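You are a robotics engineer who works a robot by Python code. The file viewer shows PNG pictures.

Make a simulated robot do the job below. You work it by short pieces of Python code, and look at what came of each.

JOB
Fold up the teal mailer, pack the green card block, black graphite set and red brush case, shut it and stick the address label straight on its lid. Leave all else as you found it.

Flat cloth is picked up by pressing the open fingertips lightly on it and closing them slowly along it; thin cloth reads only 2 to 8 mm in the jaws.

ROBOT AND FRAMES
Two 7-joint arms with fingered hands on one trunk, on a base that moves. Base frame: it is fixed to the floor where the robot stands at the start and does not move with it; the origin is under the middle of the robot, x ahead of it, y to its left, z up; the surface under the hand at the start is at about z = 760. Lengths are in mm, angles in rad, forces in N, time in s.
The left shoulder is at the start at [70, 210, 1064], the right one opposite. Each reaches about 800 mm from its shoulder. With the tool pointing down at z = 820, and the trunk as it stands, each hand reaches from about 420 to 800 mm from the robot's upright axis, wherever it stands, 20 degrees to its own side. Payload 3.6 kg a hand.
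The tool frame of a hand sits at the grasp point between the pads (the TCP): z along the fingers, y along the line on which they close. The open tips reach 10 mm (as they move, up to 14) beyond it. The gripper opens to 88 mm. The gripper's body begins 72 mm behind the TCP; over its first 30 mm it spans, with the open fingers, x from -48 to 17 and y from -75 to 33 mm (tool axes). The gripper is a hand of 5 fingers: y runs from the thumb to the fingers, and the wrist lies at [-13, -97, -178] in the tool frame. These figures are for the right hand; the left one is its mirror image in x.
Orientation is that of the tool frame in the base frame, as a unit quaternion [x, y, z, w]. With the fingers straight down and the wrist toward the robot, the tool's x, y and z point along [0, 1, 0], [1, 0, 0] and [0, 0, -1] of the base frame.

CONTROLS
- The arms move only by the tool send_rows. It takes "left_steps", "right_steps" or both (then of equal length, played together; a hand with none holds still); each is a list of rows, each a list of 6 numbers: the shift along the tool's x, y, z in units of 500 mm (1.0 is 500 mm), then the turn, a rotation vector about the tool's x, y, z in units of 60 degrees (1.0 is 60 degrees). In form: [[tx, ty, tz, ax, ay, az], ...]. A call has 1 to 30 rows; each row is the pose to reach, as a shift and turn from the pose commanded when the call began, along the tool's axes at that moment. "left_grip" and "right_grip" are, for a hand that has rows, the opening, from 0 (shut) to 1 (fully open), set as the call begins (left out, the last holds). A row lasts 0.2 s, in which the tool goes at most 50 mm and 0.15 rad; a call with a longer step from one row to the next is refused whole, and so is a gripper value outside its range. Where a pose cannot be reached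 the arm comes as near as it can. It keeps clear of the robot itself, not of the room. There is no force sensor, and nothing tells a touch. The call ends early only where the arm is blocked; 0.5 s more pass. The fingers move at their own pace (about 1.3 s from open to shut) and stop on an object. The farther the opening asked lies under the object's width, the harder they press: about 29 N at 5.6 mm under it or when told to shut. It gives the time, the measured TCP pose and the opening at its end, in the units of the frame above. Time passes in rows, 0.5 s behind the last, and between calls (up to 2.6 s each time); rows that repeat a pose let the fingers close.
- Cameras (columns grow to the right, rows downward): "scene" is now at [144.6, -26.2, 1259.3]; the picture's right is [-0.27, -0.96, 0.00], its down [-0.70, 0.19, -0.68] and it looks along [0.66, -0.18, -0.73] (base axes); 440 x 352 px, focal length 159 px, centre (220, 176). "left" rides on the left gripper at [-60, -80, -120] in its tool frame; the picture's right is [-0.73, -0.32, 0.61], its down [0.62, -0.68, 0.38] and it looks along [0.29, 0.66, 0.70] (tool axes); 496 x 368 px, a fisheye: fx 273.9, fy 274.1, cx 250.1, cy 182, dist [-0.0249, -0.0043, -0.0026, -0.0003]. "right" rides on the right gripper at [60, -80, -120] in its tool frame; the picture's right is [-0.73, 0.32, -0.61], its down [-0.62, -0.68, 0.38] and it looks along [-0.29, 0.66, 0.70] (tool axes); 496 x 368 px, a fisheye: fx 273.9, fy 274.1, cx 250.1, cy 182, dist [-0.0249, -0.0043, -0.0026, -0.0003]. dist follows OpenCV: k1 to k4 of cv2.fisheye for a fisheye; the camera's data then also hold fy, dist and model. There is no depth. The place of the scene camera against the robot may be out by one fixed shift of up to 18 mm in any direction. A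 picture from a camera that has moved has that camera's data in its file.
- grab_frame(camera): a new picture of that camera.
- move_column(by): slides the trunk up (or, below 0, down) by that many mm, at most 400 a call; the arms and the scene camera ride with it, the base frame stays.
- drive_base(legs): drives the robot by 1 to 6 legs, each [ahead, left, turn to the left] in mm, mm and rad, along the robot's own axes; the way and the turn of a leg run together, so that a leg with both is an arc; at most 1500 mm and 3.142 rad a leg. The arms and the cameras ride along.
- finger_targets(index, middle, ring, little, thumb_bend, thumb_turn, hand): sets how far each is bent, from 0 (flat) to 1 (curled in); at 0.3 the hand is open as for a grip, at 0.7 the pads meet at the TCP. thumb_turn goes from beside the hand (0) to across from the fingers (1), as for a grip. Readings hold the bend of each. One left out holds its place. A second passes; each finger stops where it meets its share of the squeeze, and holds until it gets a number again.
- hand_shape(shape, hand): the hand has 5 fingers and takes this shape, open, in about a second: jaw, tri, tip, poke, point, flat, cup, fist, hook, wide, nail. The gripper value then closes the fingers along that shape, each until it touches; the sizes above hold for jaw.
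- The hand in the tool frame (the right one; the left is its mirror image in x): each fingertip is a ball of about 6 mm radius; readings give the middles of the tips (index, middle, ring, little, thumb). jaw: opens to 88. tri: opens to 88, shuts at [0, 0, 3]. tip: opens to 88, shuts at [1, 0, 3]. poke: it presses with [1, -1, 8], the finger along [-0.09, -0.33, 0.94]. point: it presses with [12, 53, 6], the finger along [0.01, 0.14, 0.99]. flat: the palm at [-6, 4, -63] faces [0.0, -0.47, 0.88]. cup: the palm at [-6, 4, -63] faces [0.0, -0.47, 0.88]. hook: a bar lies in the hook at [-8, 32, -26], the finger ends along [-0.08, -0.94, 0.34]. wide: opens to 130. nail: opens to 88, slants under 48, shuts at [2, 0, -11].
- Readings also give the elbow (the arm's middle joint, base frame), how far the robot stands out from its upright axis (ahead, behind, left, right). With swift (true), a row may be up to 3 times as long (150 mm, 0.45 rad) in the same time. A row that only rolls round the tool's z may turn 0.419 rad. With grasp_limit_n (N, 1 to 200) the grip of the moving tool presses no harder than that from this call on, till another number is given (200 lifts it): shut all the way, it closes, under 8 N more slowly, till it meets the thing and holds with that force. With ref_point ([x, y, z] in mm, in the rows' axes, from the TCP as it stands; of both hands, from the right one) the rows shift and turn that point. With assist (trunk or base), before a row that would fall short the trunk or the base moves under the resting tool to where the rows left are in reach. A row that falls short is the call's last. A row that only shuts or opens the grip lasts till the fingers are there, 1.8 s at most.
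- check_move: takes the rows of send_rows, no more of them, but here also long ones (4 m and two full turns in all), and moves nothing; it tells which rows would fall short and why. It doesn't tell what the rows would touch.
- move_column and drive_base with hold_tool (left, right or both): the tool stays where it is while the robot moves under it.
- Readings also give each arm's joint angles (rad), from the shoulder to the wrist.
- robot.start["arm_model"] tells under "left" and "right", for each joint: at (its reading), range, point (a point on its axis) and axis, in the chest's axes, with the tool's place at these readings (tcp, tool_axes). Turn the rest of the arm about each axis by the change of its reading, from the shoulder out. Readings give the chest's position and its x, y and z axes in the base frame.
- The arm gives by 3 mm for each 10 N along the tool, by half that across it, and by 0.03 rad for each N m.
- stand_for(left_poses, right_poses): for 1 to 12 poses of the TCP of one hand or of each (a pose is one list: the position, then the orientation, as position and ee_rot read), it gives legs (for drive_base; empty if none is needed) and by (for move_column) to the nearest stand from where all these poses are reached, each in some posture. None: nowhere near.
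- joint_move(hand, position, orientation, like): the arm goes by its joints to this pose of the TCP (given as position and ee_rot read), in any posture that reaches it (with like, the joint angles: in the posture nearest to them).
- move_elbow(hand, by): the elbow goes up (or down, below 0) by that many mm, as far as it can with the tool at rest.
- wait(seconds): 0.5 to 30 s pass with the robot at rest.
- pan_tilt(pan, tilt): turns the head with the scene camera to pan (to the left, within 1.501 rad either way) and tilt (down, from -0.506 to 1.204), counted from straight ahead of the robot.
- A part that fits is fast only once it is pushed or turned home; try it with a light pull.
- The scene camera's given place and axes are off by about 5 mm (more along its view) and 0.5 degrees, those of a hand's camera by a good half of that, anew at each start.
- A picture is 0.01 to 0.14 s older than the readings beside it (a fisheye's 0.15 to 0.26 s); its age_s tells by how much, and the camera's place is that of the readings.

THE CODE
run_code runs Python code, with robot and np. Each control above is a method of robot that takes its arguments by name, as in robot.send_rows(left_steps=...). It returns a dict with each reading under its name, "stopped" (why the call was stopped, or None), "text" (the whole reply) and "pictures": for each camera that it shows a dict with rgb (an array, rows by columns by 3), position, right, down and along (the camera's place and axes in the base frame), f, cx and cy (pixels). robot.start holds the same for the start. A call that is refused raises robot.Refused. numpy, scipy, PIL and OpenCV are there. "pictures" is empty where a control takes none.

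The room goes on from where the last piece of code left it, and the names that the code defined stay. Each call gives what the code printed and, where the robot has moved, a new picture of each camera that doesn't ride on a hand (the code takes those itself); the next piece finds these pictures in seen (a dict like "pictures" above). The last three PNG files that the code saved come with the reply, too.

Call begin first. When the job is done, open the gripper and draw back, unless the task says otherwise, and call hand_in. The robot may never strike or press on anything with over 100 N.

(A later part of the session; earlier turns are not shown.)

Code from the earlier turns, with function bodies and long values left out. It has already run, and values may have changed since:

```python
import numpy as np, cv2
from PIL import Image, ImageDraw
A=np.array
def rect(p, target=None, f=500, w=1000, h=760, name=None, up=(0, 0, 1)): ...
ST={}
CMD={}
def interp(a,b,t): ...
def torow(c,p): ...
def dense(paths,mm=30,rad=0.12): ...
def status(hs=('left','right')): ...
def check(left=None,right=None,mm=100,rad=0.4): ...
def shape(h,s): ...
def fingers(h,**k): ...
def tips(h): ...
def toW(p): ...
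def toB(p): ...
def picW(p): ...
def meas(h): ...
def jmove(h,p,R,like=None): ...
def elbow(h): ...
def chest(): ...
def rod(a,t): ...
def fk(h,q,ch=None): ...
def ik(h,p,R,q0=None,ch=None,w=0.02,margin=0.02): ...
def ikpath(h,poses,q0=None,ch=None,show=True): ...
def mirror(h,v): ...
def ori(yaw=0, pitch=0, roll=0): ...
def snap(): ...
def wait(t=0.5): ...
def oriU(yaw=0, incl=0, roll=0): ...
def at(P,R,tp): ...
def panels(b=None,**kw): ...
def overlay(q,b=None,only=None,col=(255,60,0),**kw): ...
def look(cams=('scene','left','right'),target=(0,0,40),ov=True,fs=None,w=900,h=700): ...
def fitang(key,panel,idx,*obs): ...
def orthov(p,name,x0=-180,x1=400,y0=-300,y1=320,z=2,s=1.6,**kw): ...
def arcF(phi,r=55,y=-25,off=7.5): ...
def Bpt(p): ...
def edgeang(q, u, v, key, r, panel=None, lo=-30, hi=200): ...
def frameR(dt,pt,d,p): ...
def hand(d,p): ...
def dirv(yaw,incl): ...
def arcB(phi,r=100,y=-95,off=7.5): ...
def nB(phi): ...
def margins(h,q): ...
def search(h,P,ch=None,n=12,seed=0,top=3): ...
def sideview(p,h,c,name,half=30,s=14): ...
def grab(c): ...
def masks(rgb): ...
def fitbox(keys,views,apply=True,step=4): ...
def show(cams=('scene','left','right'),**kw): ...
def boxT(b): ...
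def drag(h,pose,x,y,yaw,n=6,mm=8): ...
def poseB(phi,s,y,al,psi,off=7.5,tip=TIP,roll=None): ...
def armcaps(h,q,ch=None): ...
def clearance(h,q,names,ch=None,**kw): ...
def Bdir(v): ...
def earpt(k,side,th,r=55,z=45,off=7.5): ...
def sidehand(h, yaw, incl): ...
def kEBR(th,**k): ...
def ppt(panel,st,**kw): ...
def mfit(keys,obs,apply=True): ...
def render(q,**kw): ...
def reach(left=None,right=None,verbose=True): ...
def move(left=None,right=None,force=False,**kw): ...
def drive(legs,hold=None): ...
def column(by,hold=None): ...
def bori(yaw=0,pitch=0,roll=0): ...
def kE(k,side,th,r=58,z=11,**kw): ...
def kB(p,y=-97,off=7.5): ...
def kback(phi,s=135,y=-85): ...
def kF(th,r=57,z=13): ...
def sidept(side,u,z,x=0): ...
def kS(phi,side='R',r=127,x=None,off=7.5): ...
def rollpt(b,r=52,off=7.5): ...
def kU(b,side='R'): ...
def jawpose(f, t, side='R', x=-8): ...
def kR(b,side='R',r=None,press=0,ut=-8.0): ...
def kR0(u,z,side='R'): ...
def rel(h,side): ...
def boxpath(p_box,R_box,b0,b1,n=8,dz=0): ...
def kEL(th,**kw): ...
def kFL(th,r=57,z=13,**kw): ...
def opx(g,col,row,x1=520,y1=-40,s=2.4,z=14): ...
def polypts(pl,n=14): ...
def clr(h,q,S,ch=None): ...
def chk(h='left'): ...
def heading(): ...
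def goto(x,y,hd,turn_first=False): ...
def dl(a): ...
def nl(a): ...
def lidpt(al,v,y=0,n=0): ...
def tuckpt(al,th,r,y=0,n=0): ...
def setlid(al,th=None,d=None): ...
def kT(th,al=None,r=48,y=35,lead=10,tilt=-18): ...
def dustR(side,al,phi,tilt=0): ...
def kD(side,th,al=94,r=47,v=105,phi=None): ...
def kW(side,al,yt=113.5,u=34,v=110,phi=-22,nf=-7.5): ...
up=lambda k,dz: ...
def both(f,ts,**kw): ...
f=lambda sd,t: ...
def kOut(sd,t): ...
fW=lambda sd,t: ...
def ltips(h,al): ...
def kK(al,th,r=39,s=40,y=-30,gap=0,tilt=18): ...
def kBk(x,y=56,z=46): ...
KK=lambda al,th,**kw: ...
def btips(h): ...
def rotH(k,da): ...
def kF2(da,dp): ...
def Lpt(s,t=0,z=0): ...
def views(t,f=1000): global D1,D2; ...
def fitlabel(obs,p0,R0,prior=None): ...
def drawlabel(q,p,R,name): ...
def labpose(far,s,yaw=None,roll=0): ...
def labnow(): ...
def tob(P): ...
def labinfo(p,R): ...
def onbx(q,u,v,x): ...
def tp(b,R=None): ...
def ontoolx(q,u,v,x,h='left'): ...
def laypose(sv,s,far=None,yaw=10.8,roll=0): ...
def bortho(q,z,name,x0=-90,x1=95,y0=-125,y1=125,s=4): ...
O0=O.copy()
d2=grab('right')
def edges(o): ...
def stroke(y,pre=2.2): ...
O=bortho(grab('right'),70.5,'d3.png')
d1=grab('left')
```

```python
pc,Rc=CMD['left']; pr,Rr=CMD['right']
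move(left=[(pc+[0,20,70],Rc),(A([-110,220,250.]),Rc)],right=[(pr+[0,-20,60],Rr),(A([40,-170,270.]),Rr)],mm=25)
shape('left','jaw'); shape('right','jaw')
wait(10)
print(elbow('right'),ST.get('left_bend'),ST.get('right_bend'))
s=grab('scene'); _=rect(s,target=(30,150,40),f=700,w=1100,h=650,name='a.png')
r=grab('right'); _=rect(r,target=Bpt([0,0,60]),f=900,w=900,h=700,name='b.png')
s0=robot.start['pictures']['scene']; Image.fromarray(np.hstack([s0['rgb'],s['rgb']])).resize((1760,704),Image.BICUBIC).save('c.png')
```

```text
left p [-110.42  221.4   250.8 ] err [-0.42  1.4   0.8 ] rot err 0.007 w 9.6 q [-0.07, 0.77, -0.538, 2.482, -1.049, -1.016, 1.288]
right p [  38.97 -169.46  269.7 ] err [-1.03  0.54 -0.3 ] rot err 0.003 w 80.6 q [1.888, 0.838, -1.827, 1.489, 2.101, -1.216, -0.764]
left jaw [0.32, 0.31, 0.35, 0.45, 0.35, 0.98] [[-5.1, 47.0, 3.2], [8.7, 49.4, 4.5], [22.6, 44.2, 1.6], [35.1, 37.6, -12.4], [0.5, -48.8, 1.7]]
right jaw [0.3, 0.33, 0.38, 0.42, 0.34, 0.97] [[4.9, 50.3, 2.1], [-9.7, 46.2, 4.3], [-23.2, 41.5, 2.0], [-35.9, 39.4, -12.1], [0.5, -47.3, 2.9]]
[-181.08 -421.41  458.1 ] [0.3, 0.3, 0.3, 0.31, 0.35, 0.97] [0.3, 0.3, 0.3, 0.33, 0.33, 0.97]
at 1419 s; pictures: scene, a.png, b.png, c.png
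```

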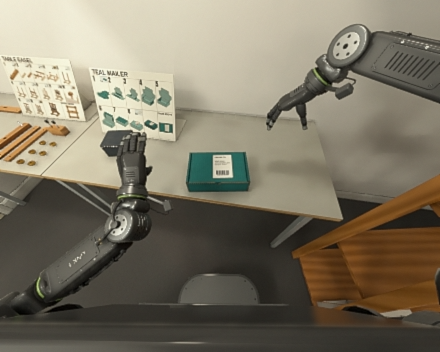

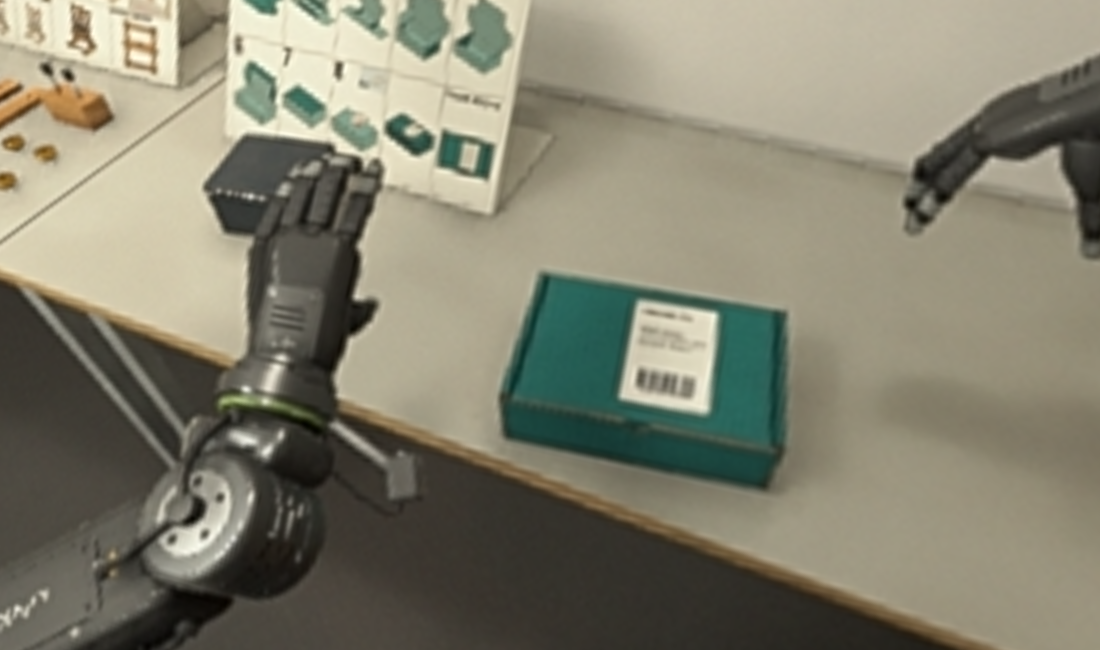

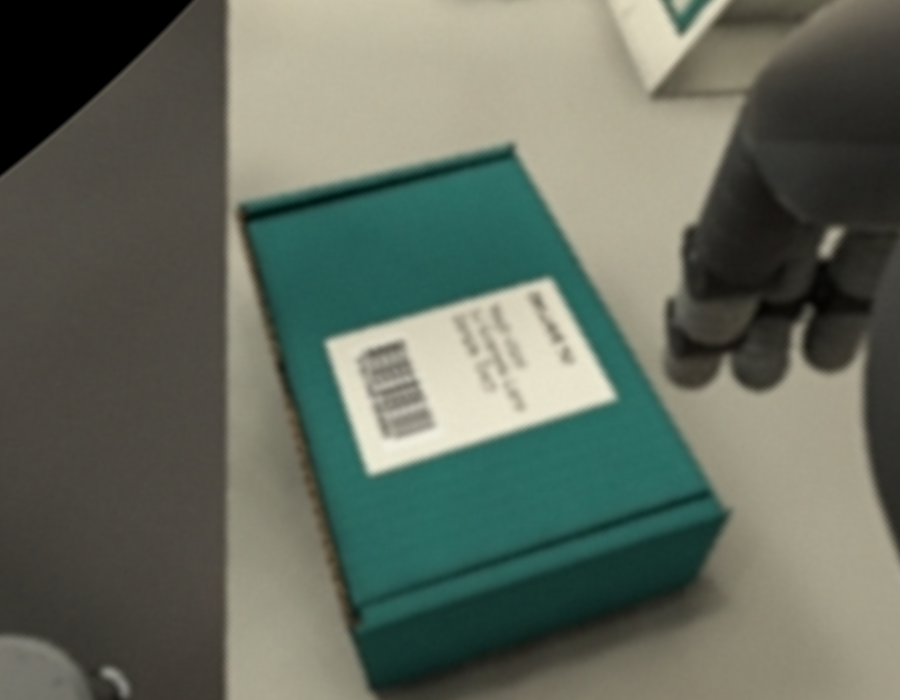

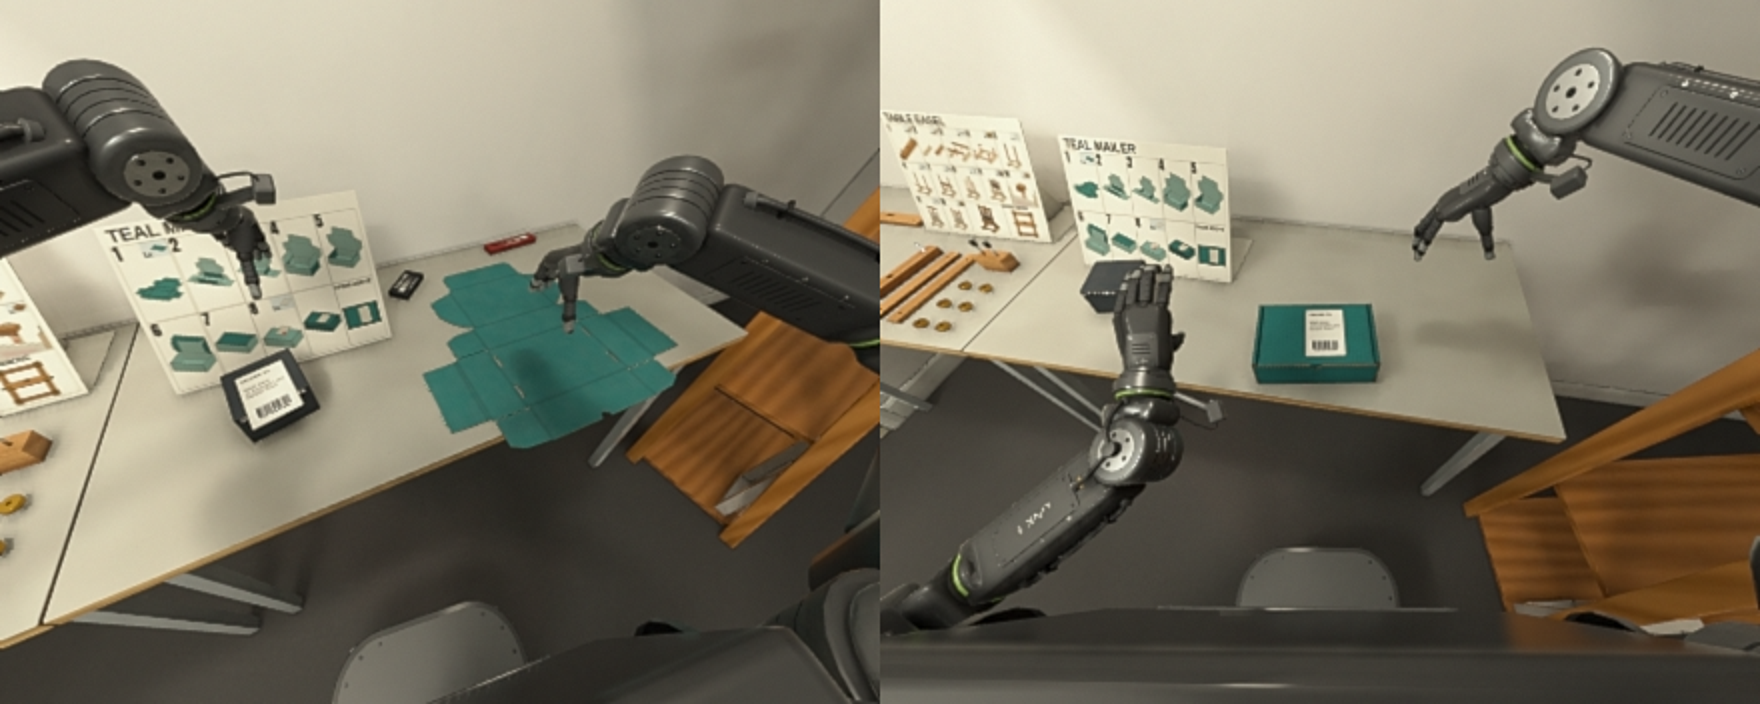

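Request:
hand_in()

```text
Handed in.
```

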